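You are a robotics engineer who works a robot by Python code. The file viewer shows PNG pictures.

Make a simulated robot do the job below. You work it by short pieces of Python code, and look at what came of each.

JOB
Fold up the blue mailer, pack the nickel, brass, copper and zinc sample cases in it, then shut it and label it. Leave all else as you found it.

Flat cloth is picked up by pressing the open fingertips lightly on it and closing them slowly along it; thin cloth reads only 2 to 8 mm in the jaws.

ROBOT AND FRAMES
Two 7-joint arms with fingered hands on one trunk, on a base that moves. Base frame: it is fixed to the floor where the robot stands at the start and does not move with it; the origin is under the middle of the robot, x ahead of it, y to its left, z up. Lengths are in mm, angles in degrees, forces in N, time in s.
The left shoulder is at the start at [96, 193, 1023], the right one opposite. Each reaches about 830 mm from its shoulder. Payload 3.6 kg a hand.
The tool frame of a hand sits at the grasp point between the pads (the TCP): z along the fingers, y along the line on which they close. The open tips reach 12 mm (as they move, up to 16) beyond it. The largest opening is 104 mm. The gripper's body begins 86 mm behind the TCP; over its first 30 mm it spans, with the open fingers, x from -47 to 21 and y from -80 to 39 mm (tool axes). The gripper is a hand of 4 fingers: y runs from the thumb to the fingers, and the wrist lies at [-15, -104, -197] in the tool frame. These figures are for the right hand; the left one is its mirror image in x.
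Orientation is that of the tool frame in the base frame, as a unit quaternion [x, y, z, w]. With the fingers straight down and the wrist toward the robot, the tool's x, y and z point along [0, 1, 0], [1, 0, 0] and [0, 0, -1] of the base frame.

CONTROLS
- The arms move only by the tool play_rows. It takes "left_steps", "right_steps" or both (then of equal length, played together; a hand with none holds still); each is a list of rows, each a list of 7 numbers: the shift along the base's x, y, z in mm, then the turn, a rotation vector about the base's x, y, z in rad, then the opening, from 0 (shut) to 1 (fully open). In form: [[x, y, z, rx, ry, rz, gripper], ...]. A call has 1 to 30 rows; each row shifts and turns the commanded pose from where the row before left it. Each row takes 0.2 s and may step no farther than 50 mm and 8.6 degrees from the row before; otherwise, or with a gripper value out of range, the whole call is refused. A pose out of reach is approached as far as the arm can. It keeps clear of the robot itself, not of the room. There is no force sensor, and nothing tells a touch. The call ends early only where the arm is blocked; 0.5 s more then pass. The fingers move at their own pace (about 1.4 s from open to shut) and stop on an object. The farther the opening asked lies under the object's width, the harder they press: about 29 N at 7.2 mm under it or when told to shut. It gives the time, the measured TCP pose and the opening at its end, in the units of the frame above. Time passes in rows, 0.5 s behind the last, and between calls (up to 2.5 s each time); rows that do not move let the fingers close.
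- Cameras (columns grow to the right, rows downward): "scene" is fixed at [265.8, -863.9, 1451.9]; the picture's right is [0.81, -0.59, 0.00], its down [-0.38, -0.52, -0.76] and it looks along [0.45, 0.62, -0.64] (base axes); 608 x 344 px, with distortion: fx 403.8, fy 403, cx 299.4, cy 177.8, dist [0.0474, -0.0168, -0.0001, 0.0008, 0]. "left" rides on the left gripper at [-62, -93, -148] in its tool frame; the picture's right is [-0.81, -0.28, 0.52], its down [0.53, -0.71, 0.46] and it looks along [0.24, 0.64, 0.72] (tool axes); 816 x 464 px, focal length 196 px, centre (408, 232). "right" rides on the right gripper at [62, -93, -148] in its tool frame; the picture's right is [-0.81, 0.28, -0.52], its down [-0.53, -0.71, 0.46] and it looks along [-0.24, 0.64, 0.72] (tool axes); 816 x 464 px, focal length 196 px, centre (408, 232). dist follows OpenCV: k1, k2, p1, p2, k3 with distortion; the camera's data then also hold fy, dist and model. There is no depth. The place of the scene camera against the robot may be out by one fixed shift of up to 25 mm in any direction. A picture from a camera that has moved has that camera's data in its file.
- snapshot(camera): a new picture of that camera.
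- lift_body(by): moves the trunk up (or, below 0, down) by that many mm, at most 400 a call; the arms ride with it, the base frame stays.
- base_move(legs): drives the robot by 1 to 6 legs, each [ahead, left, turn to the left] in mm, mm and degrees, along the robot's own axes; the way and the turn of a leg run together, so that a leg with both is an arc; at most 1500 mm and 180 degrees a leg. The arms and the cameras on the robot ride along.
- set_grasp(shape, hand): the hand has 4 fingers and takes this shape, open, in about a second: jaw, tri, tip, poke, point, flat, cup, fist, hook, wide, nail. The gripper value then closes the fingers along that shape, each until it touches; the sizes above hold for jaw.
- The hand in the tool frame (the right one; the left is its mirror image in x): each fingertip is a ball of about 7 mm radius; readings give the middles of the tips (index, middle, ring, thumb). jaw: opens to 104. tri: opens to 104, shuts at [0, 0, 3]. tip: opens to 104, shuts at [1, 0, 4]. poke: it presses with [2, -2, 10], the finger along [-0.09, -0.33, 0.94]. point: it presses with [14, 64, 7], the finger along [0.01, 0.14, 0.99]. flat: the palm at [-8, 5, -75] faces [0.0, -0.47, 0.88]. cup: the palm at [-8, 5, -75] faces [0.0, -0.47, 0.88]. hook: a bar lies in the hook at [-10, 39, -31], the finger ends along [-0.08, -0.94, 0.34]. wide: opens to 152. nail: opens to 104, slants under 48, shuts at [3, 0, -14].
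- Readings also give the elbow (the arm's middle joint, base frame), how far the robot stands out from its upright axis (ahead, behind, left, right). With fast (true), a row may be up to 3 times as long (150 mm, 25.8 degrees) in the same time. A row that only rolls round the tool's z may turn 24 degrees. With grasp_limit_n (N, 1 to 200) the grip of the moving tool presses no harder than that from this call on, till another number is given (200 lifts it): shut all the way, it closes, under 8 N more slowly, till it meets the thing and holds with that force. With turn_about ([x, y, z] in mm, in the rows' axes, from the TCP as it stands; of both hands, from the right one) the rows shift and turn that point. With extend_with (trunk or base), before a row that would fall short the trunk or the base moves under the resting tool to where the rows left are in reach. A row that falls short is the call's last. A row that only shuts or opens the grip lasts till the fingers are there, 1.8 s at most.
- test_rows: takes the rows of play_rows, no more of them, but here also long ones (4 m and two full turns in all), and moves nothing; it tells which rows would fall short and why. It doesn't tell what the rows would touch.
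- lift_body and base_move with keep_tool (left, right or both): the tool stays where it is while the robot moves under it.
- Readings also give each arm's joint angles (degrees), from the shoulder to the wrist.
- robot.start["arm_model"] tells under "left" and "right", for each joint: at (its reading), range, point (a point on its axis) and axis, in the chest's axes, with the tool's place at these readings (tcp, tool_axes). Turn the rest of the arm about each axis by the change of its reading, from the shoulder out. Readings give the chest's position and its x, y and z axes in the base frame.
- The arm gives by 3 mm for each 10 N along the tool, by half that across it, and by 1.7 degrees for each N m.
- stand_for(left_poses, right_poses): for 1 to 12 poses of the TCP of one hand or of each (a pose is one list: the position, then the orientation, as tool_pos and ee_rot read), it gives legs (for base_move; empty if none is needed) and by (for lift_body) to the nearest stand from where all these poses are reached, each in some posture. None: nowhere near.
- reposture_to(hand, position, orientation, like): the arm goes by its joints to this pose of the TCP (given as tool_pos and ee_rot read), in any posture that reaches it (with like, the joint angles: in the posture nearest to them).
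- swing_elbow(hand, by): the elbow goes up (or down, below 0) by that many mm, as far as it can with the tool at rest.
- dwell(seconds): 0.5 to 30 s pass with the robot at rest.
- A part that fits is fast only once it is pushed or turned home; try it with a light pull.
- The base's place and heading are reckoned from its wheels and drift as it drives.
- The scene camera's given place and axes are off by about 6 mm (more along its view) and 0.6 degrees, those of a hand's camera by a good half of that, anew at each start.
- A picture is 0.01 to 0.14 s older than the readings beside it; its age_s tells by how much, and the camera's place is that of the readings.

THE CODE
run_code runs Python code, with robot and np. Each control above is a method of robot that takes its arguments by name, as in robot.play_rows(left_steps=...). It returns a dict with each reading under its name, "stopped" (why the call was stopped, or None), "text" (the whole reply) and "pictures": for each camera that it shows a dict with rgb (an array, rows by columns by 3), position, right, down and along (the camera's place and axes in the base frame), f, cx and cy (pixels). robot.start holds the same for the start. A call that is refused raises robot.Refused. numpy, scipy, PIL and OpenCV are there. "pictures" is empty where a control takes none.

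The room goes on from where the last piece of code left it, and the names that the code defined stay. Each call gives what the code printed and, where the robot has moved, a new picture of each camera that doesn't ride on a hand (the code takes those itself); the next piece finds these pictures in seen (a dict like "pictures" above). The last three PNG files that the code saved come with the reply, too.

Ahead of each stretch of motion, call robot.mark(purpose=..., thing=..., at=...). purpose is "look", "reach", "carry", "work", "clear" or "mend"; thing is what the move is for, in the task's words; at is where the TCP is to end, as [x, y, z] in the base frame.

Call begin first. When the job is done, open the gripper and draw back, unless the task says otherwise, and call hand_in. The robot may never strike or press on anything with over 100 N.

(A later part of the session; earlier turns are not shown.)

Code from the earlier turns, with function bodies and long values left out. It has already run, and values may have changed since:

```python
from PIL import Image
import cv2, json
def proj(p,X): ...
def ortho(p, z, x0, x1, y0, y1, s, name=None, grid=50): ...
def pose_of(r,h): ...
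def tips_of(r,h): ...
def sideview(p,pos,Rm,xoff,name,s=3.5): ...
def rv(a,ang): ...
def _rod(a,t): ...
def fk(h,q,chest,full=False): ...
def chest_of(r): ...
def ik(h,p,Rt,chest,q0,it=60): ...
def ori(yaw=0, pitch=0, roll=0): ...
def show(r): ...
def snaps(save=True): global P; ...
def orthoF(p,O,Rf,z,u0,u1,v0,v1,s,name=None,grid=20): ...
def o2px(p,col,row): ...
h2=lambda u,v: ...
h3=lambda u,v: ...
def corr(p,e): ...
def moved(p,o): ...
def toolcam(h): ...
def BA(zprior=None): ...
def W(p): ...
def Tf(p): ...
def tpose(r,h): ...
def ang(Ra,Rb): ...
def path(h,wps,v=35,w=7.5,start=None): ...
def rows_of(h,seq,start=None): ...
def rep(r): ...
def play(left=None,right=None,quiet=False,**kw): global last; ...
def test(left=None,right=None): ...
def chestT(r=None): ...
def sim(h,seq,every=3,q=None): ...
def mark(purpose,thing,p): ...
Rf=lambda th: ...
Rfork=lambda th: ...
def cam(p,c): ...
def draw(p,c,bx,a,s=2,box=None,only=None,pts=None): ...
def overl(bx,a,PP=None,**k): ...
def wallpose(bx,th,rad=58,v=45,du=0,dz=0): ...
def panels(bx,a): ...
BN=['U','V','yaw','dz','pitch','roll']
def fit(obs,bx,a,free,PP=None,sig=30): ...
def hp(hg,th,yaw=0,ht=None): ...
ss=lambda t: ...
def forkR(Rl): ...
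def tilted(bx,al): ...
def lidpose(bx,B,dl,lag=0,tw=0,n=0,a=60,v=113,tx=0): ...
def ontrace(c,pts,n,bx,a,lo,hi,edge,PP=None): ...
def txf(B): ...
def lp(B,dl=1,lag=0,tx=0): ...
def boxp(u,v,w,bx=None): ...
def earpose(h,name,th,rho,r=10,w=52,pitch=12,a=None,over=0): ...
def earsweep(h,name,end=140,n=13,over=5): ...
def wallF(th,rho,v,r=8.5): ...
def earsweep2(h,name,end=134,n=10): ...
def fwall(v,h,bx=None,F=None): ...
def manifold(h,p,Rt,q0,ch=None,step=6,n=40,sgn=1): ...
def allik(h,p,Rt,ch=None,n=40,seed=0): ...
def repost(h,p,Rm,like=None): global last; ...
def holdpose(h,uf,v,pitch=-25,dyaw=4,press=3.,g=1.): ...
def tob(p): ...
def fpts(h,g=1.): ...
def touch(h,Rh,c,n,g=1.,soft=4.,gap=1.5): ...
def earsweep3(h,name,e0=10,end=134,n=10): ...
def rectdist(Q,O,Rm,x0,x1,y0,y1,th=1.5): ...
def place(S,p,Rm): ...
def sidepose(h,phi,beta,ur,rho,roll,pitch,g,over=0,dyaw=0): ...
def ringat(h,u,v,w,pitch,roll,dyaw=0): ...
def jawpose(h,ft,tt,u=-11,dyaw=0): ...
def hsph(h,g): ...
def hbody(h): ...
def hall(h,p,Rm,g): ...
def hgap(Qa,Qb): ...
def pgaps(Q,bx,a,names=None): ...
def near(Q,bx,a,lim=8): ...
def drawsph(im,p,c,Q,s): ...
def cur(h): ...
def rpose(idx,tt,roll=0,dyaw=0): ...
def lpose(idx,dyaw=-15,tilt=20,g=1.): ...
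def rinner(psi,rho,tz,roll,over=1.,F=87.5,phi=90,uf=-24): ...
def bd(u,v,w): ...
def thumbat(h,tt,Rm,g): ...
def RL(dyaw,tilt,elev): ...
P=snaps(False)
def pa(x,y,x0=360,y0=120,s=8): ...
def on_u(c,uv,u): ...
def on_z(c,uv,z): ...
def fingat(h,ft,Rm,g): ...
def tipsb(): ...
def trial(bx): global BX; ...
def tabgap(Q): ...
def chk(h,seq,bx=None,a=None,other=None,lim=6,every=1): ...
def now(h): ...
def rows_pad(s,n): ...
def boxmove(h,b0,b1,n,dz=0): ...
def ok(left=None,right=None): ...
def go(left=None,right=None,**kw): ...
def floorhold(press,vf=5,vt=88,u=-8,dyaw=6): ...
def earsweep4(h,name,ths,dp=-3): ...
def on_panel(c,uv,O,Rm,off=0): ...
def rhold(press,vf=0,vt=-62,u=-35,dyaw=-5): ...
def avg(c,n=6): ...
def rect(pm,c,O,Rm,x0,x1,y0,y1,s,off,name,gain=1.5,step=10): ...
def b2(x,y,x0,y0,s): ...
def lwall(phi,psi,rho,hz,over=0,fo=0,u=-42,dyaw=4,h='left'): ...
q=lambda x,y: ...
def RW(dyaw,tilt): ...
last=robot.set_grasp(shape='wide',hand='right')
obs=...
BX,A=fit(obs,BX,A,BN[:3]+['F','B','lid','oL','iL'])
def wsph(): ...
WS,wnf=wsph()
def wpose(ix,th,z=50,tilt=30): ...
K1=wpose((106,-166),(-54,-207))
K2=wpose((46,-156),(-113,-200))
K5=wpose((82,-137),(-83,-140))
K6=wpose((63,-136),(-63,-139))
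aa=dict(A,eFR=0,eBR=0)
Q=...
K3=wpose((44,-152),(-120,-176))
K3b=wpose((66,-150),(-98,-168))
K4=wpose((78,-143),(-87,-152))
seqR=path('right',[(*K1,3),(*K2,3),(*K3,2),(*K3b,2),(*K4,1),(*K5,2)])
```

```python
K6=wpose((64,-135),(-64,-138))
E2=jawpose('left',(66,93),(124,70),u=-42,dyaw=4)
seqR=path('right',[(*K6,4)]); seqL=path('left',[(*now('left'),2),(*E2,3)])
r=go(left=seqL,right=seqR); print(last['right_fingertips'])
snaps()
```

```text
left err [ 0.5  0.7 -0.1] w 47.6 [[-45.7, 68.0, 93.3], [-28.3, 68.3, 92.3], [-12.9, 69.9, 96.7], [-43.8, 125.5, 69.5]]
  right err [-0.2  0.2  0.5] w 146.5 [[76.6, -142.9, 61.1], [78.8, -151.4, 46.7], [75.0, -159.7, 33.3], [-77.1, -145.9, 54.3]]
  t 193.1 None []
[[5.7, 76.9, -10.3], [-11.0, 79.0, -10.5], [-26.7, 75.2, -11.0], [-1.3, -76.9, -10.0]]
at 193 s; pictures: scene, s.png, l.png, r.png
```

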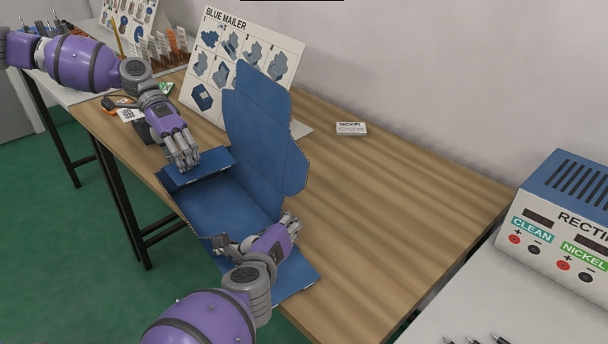

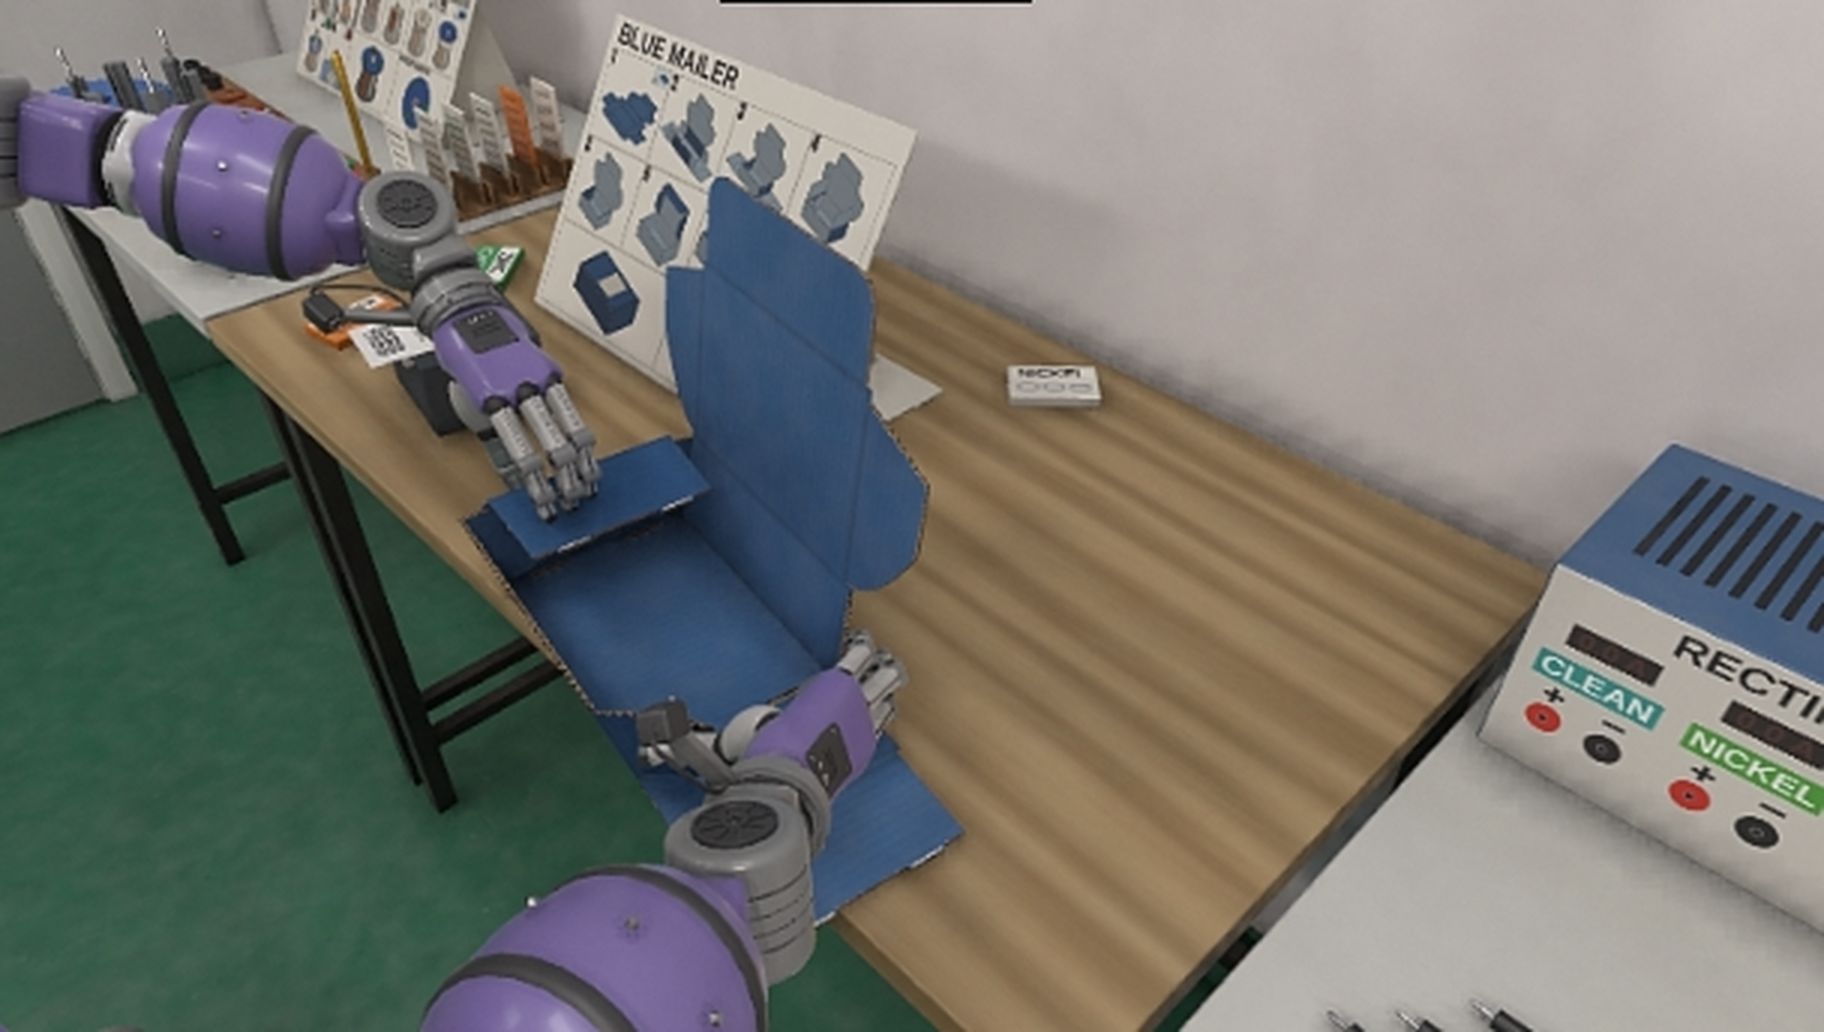

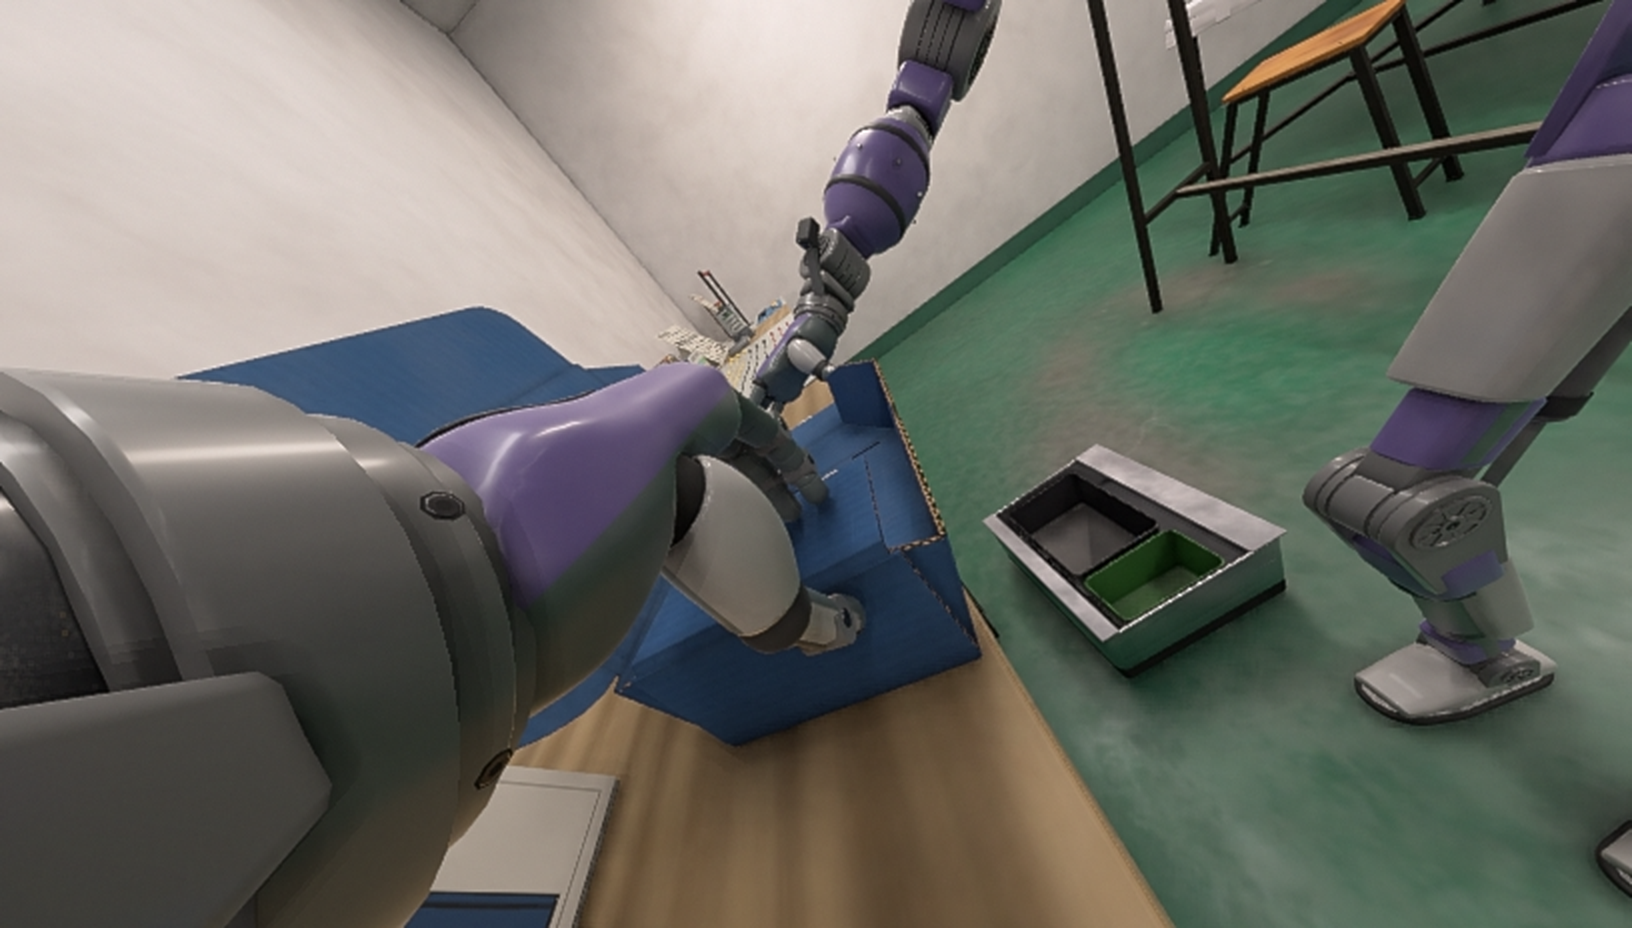

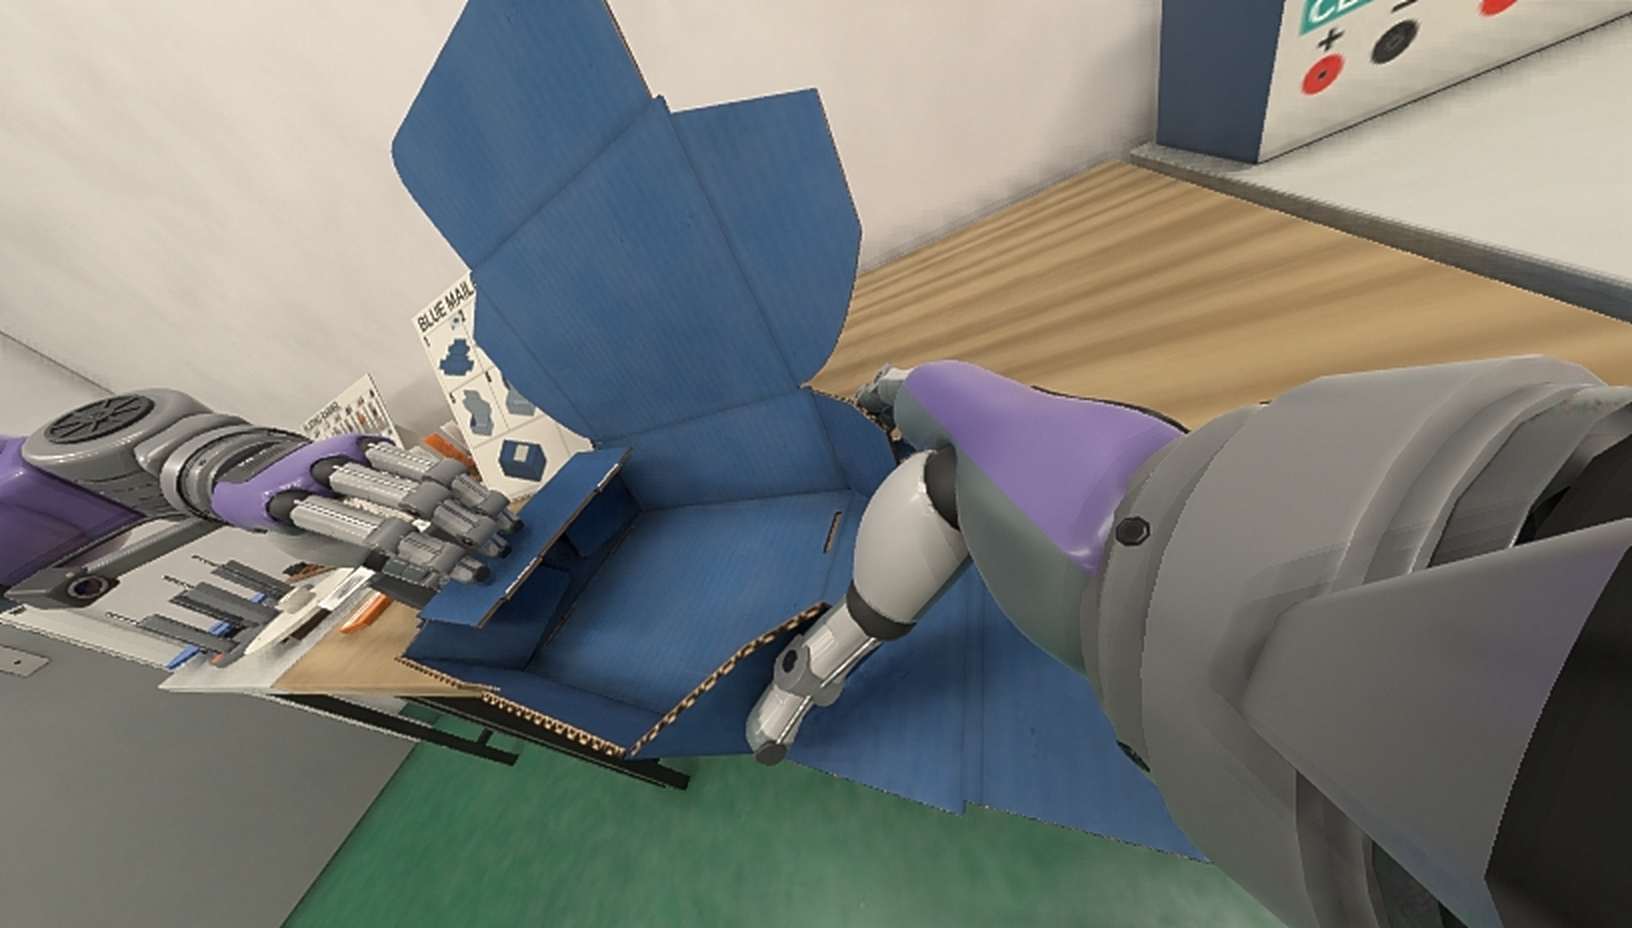

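```python
p,Rm,g=now('right')
r=go(right=[(p,Rm,.72),(p,Rm,.7),(p,Rm,.7)]); print(last['right_fingertips'])
snaps(False); Image.fromarray(P['right']['rgb']).resize((1632,928),Image.LANCZOS).save('r.png')
```

```text
left err [ 0.4  0.7 -0.1] w 46.8 [[-45.8, 68.0, 93.3], [-28.5, 67.3, 92.4], [-13.0, 69.9, 96.7], [-43.9, 125.5, 69.5]]
  right err [-0.4  0.2  0.4] w 146.4 [[76.4, -143.0, 61.2], [78.6, -151.5, 46.8], [74.8, -159.8, 33.4], [-77.2, -146.0, 55.9]]
  t 193.9 None []
[[5.7, 76.9, -10.3], [-11.0, 79.0, -10.5], [-26.7, 75.2, -11.0], [0.2, -76.7, -11.2]]
at 194 s; pictures: scene, r.png
```

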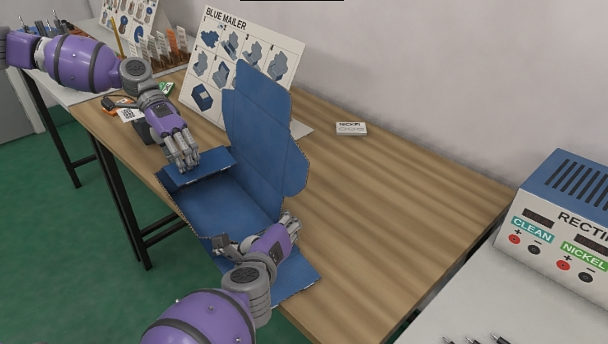

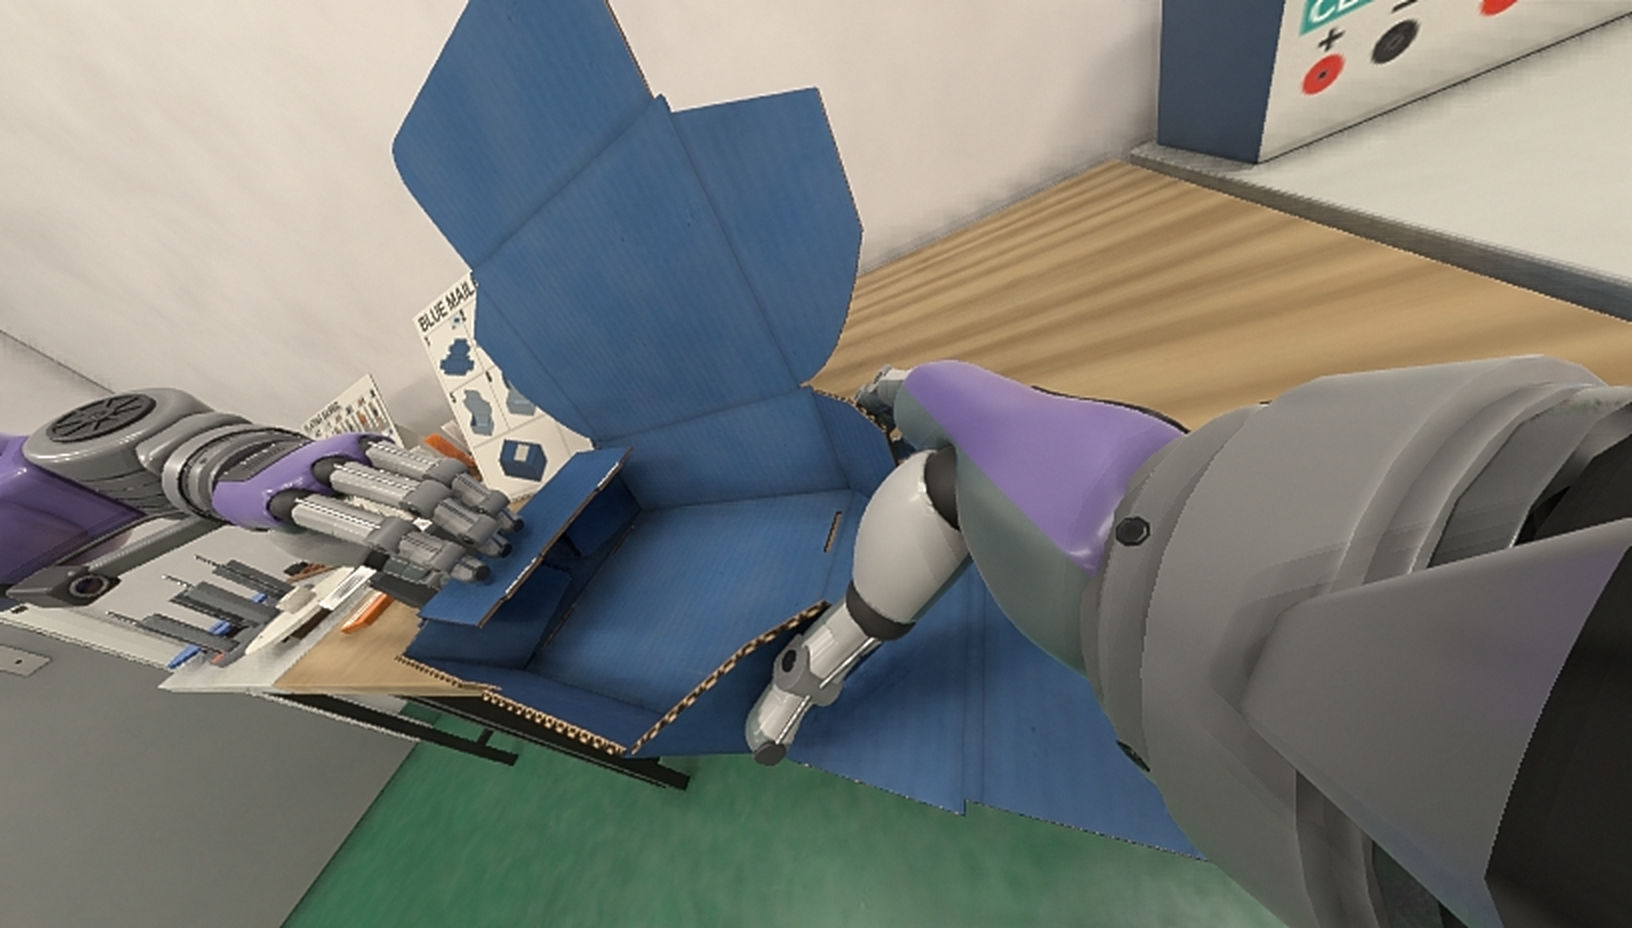

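```python
snaps(False)
obs=[('right','F',3,(627,755)),('right','B',3,(805,388)),('right','base',(40.2,-111.3),(832,532)),('right','oR',1,(963,814)),('right','base',3,(850,488)),('right','base',2,(640,510)),('right','base',1,(527,668)),
('right','F',2,(398,659)),('right','iL',1,(482,627)),('right','iL',2,(631,450)),('right','iL',0,(419,615)),('right','wR',5,(818,89)),('right','lid',3,(661,96)),('right','eFR',3,(826,604)),
('scene','iL',1,(532,558)),('scene','iL',2,(709,486)),('scene','F',2,(464,519)),('scene','F',3,(592,712)),('scene','iR',2,(963,831)),('left','base',2,(737,745)),('left','base',1,(980,657)),('left','oL',1,(905,556)),('left','F',2,(945,535)),('left','B',2,(617,688)),('left','F',3,(875,361))]
BX,A=fit(obs,BX,dict(A,eFR=50,eBR=50,eFL=90,eBL=90),BN[:3]+['F','B','lid','oL','iL','eFR'])
overl(BX,A); tipsb()
```

```text
fit [71.9, 49.5, -8.9, 1.5, 0.0, 0.0] {'F': 75.8, 'B': 80.9, 'lid': -1.4, 'oL': 87.7, 'wL': 0, 'eBL': 90, 'eFL': 90, 'sL': 44, 'iL': 53.4, 'eFR': 45.7, 'eBR': 50} res [0.7, 2.4, 1.2, 1.0, 2.8, 1.5, 2.8, 0.6, 0.8, 0.6, 1.4, 2.6, 2.1, 0.5, 0.9, 1.1, 0.7, 1.8, 2.1, 4.1, 2.8, 5.6, 4.3, 2.0, 3.2]
  left err [ 0.4  0.7 -0.1] w 46.8 [[-49.2, 67.2, 93.3], [-31.9, 66.6, 92.4], [-16.4, 69.4, 96.7], [-47.7, 124.8, 69.5]]
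  right err [-0.4  0.2  0.4] w 146.4 [[74.4, -143.0, 61.2], [76.6, -151.5, 46.8], [72.9, -159.7, 33.4], [-79.2, -147.0, 55.9]]
  t 193.9 None []
at 194 s; pictures: s.png, l.png, r.png
```

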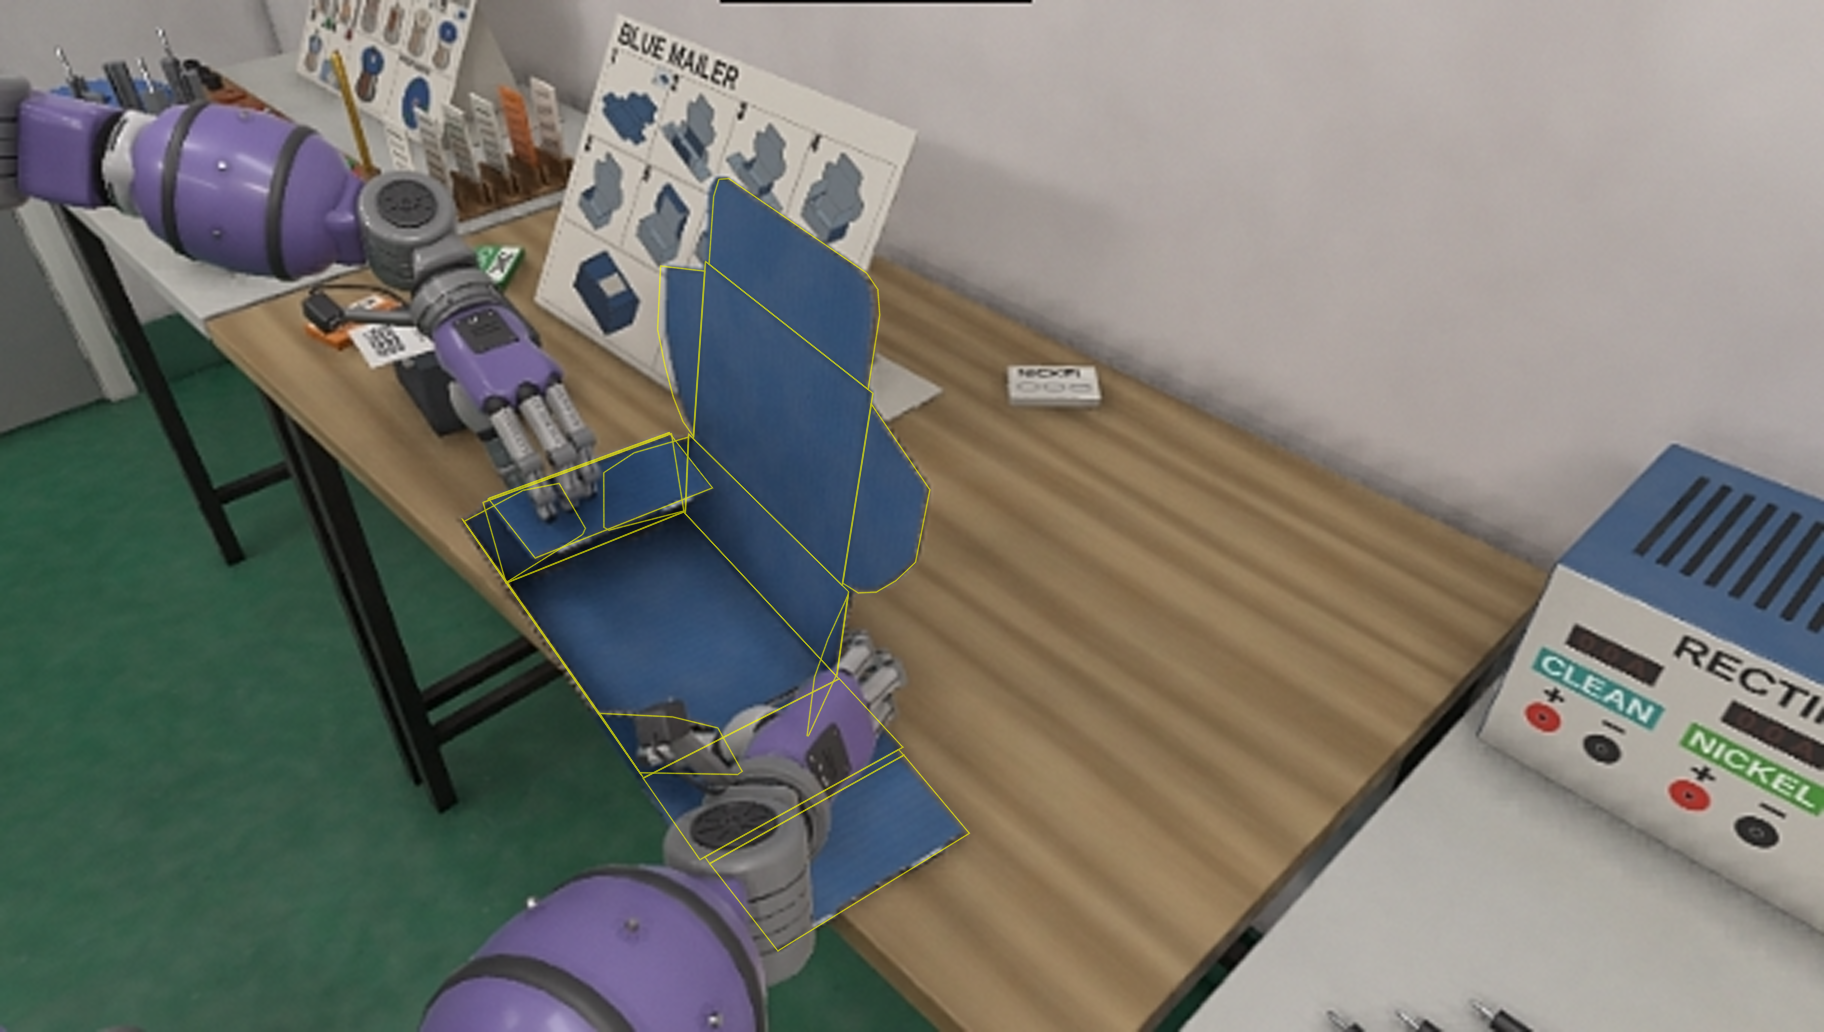

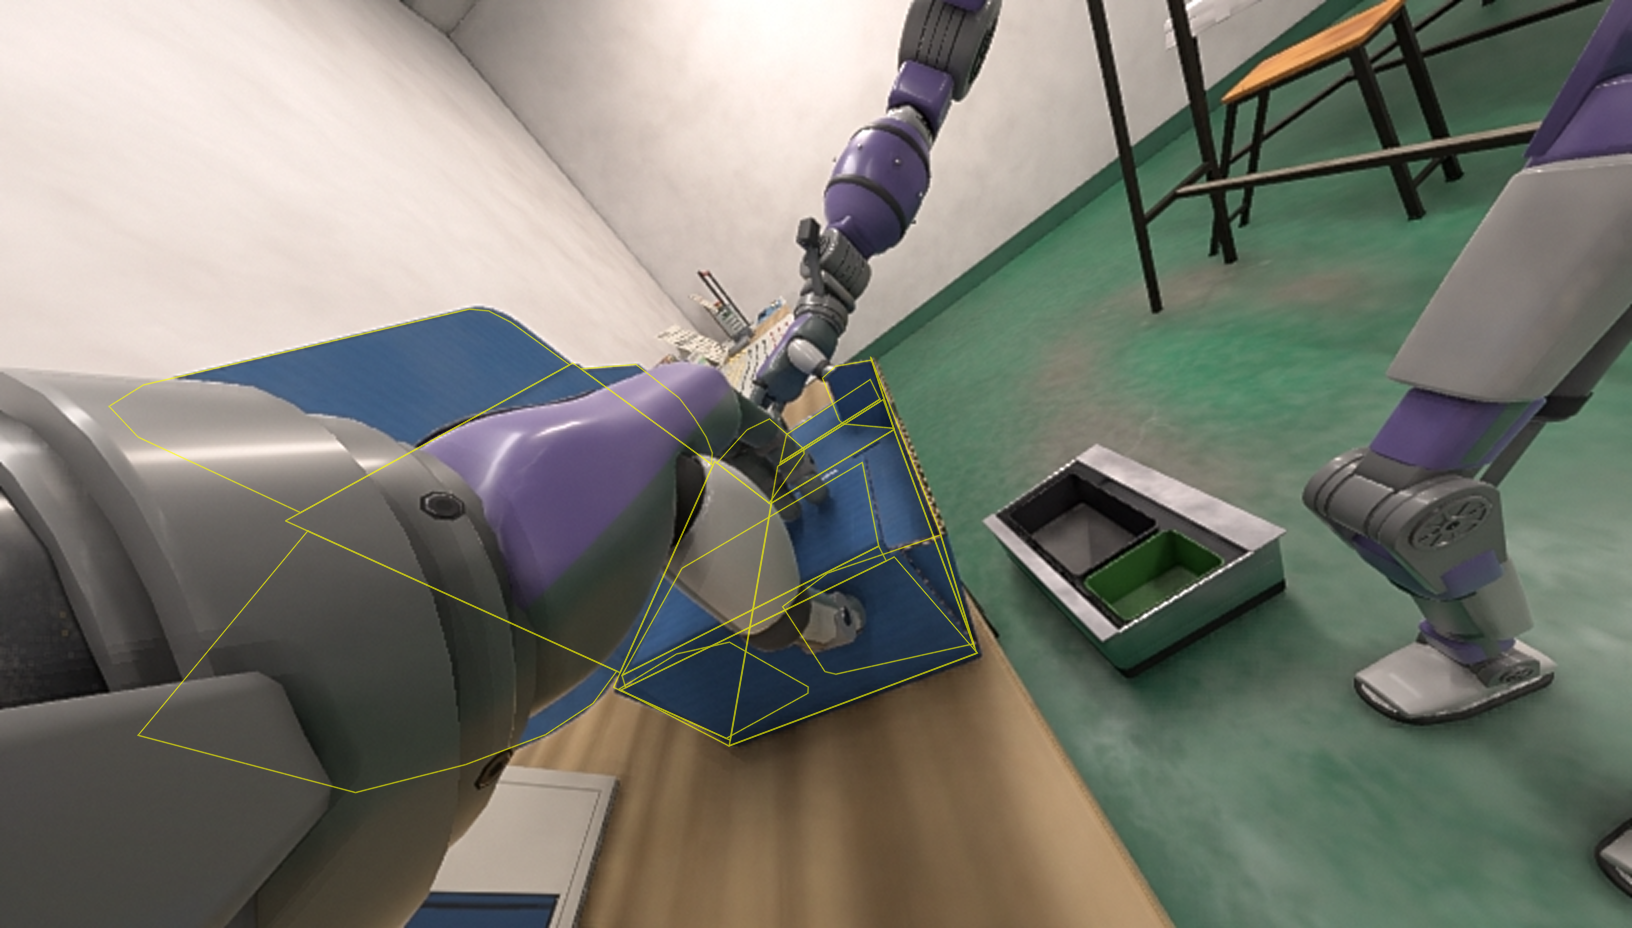

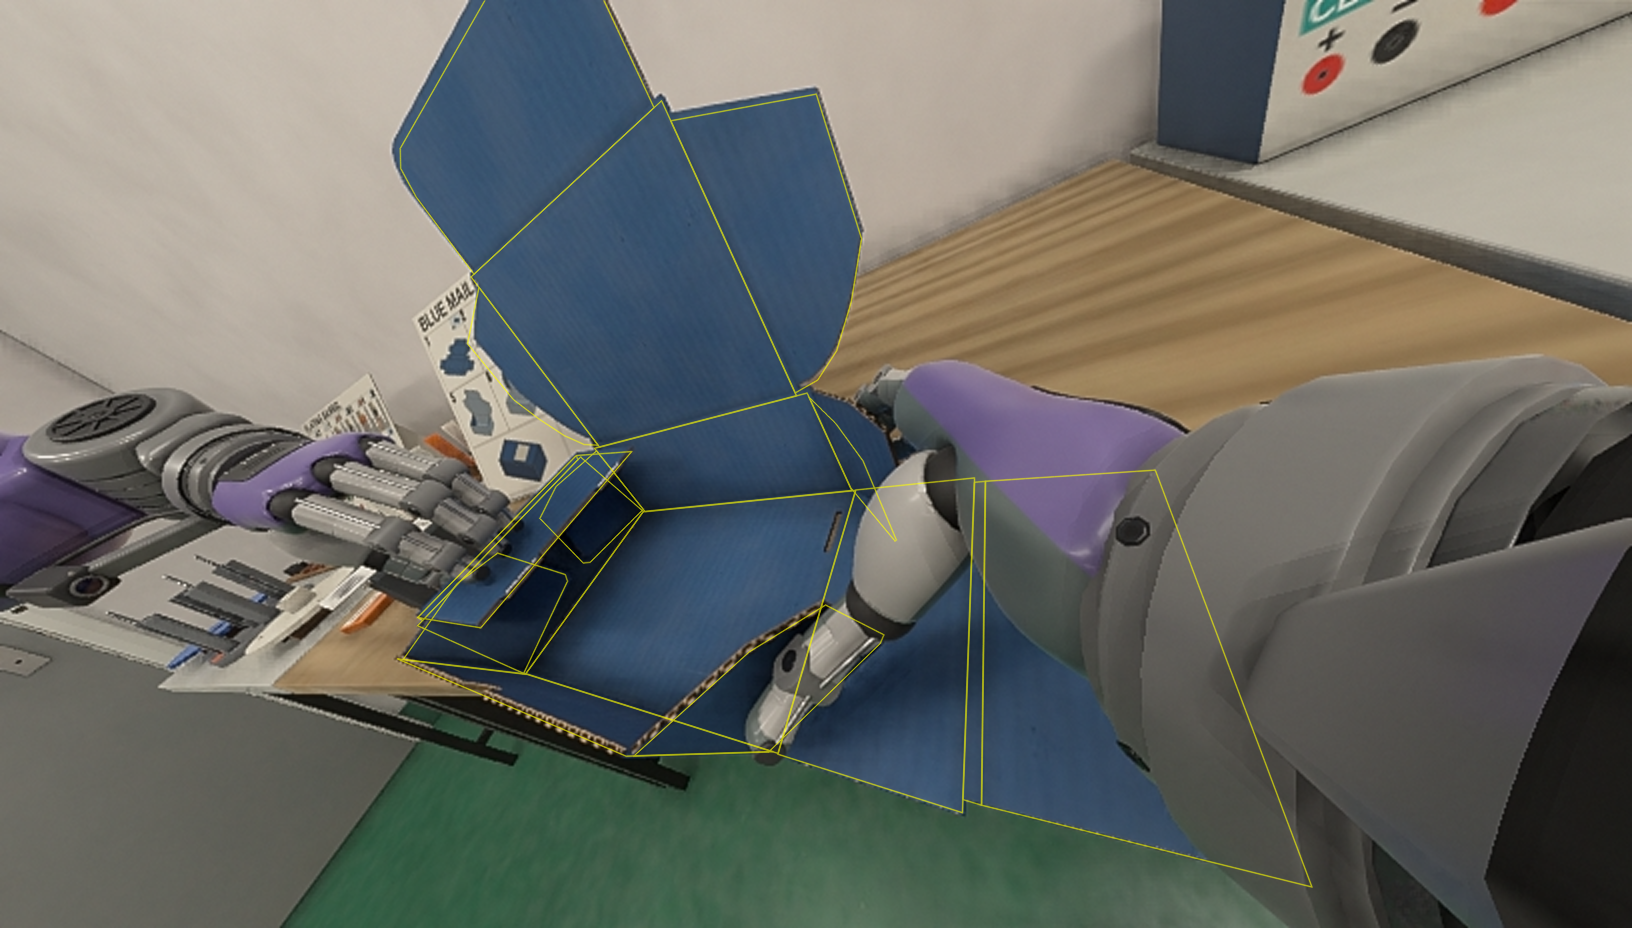

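```python
obs=[('right','F',3,(627,755)),('right','B',3,(805,388)),('right','base',(40.2,-111.3),(832,532)),('right','oR',1,(963,814)),('right','base',3,(850,488)),('right','base',2,(640,510)),('right','base',1,(527,668)),
('right','F',2,(398,659)),('right','eFR',3,(826,604))]
BXr,Ar=fit(obs,BX,A,BN[:3]+['F','B','eFR'])
BX=[70,49.5,-8.8,1.5,0,0]; A.update(F=76.5,B=78,lid=1.5,oL=89.5)
tipsb()
def wpose2(ix,alpha,z=55,tilt=30,g=1.):
    Rm=RW(alpha,tilt); return boxp(ix[0],ix[1],z+5)-Rm@[6,82,-14],Rm,g
for ix,al in(((80,-143),0),((57,-141),-4),((57,-140),-11),((58,-140),-15),((60,-140),-17)):
    s=wpose2(ix,al); Q=place(np.vstack([WS,hbody('right')]),s[0],s[1]); res={}
    Fs=[f for f in np.arange(74,96,1.) if pgaps(Q,BX,dict(A,F=f),['F'])['F']>=0]; Fv=Fs[0] if Fs else 99
    for e,aa in(('eFR',dict(A,F=max(Fv,76.5))),('eBR',dict(A,B=89))):
        bad=[t for t in range(0,120,2) if pgaps(Q,BX,dict(aa,**{e:t}),[e])[e]<0]; res[e]=bad[-1:] 
    tipb=[t for t in range(0,120,2) if pgaps(place(WS[[17]],s[0],s[1]),BX,dict(A,B=89,eBR=t),['eBR'])['eBR']<0][-1:]
    print(ix,al,'thumb',tob(Q[wnf+13,:3]).round(),'F>=',Fv,res,'tip only',tipb,'wing',round(pgaps(Q,BX,dict(A,B=89),['wR'])['wR']))
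```

```text
fit [72.3, 49.3, -8.9, 1.5, 0.0, 0.0] {'F': 75.7, 'B': 79.1, 'lid': -1.4, 'oL': 87.7, 'wL': 0, 'eBL': 90, 'eFL': 90, 'sL': 44, 'iL': 53.4, 'eFR': 45.6, 'eBR': 50} res [0.3, 2.1, 1.2, 1.6, 2.8, 1.6, 2.4, 0.6, 0.2]
  left err [ 0.4  0.7 -0.1] w 46.8 [[-47.2, 67.6, 93.3], [-29.9, 66.9, 92.4], [-14.4, 69.6, 96.7], [-45.6, 125.1, 69.5]]
  right err [-0.4  0.2  0.4] w 146.4 [[76.1, -142.8, 61.2], [78.4, -151.3, 46.8], [74.7, -159.5, 33.4], [-77.4, -146.6, 55.9]]
  t 193.9 None []
(80, -143) 0 thumb [ -85. -146.   55.] F>= 74.0 {'eFR': [38], 'eBR': [12]} tip only [12] wing 23
(57, -141) -4 thumb [-108. -133.   55.] F>= 74.0 {'eFR': [30], 'eBR': [52]} tip only [52] wing 28
(57, -140) -11 thumb [-106. -112.   55.] F>= 75.0 {'eFR': [42], 'eBR': [54]} tip only [54] wing 28
(58, -140) -15 thumb [-102. -101.   55.] F>= 85.0 {'eFR': [38], 'eBR': [52]} tip only [52] wing 27
(60, -140) -17 thumb [-99. -95.  55.] F>= 91.0 {'eFR': [34], 'eBR': [50]} tip only [50] wing 26
at 194 s; pictures: none, as the robot has not moved
```

```python
BX=[71,49.5,-8.8,1.5,0,0]
E3=jawpose('left',(66,82),(124,63),u=-45,dyaw=4)
S0=wpose2((80,-143),0); S1=wpose2((56,-140),-5); S2=wpose2((56,-139),-11)
seqL=path('left',[(*E3,2)]); seqR=path('right',[(*S0,2),(*S1,3),(*S2,2)])
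mark('mend','blue mailer: stand both long walls upright',S2[0])
r=go(left=seqL,right=seqR); print(last['right_fingertips'])
snaps()
```

```text
left err [2.5 1.2 0.6] w 47.5 [[-46.7, 67.8, 83.3], [-29.5, 68.1, 82.1], [-13.5, 71.1, 85.8], [-44.6, 127.4, 62.5]]
  right err [-0.9 -2.   0.1] w 151.0 [[53.7, -137.9, 59.2], [53.4, -147.5, 44.9], [48.7, -154.1, 30.2], [-107.1, -114.8, 53.6]]
  t 195.8 None []
[[6.4, 80.0, -11.4], [-10.7, 81.5, -12.4], [-27.1, 78.1, -11.4], [-2.2, -82.3, -15.0]]
at 196 s; pictures: scene, s.png, l.png, r.png
```

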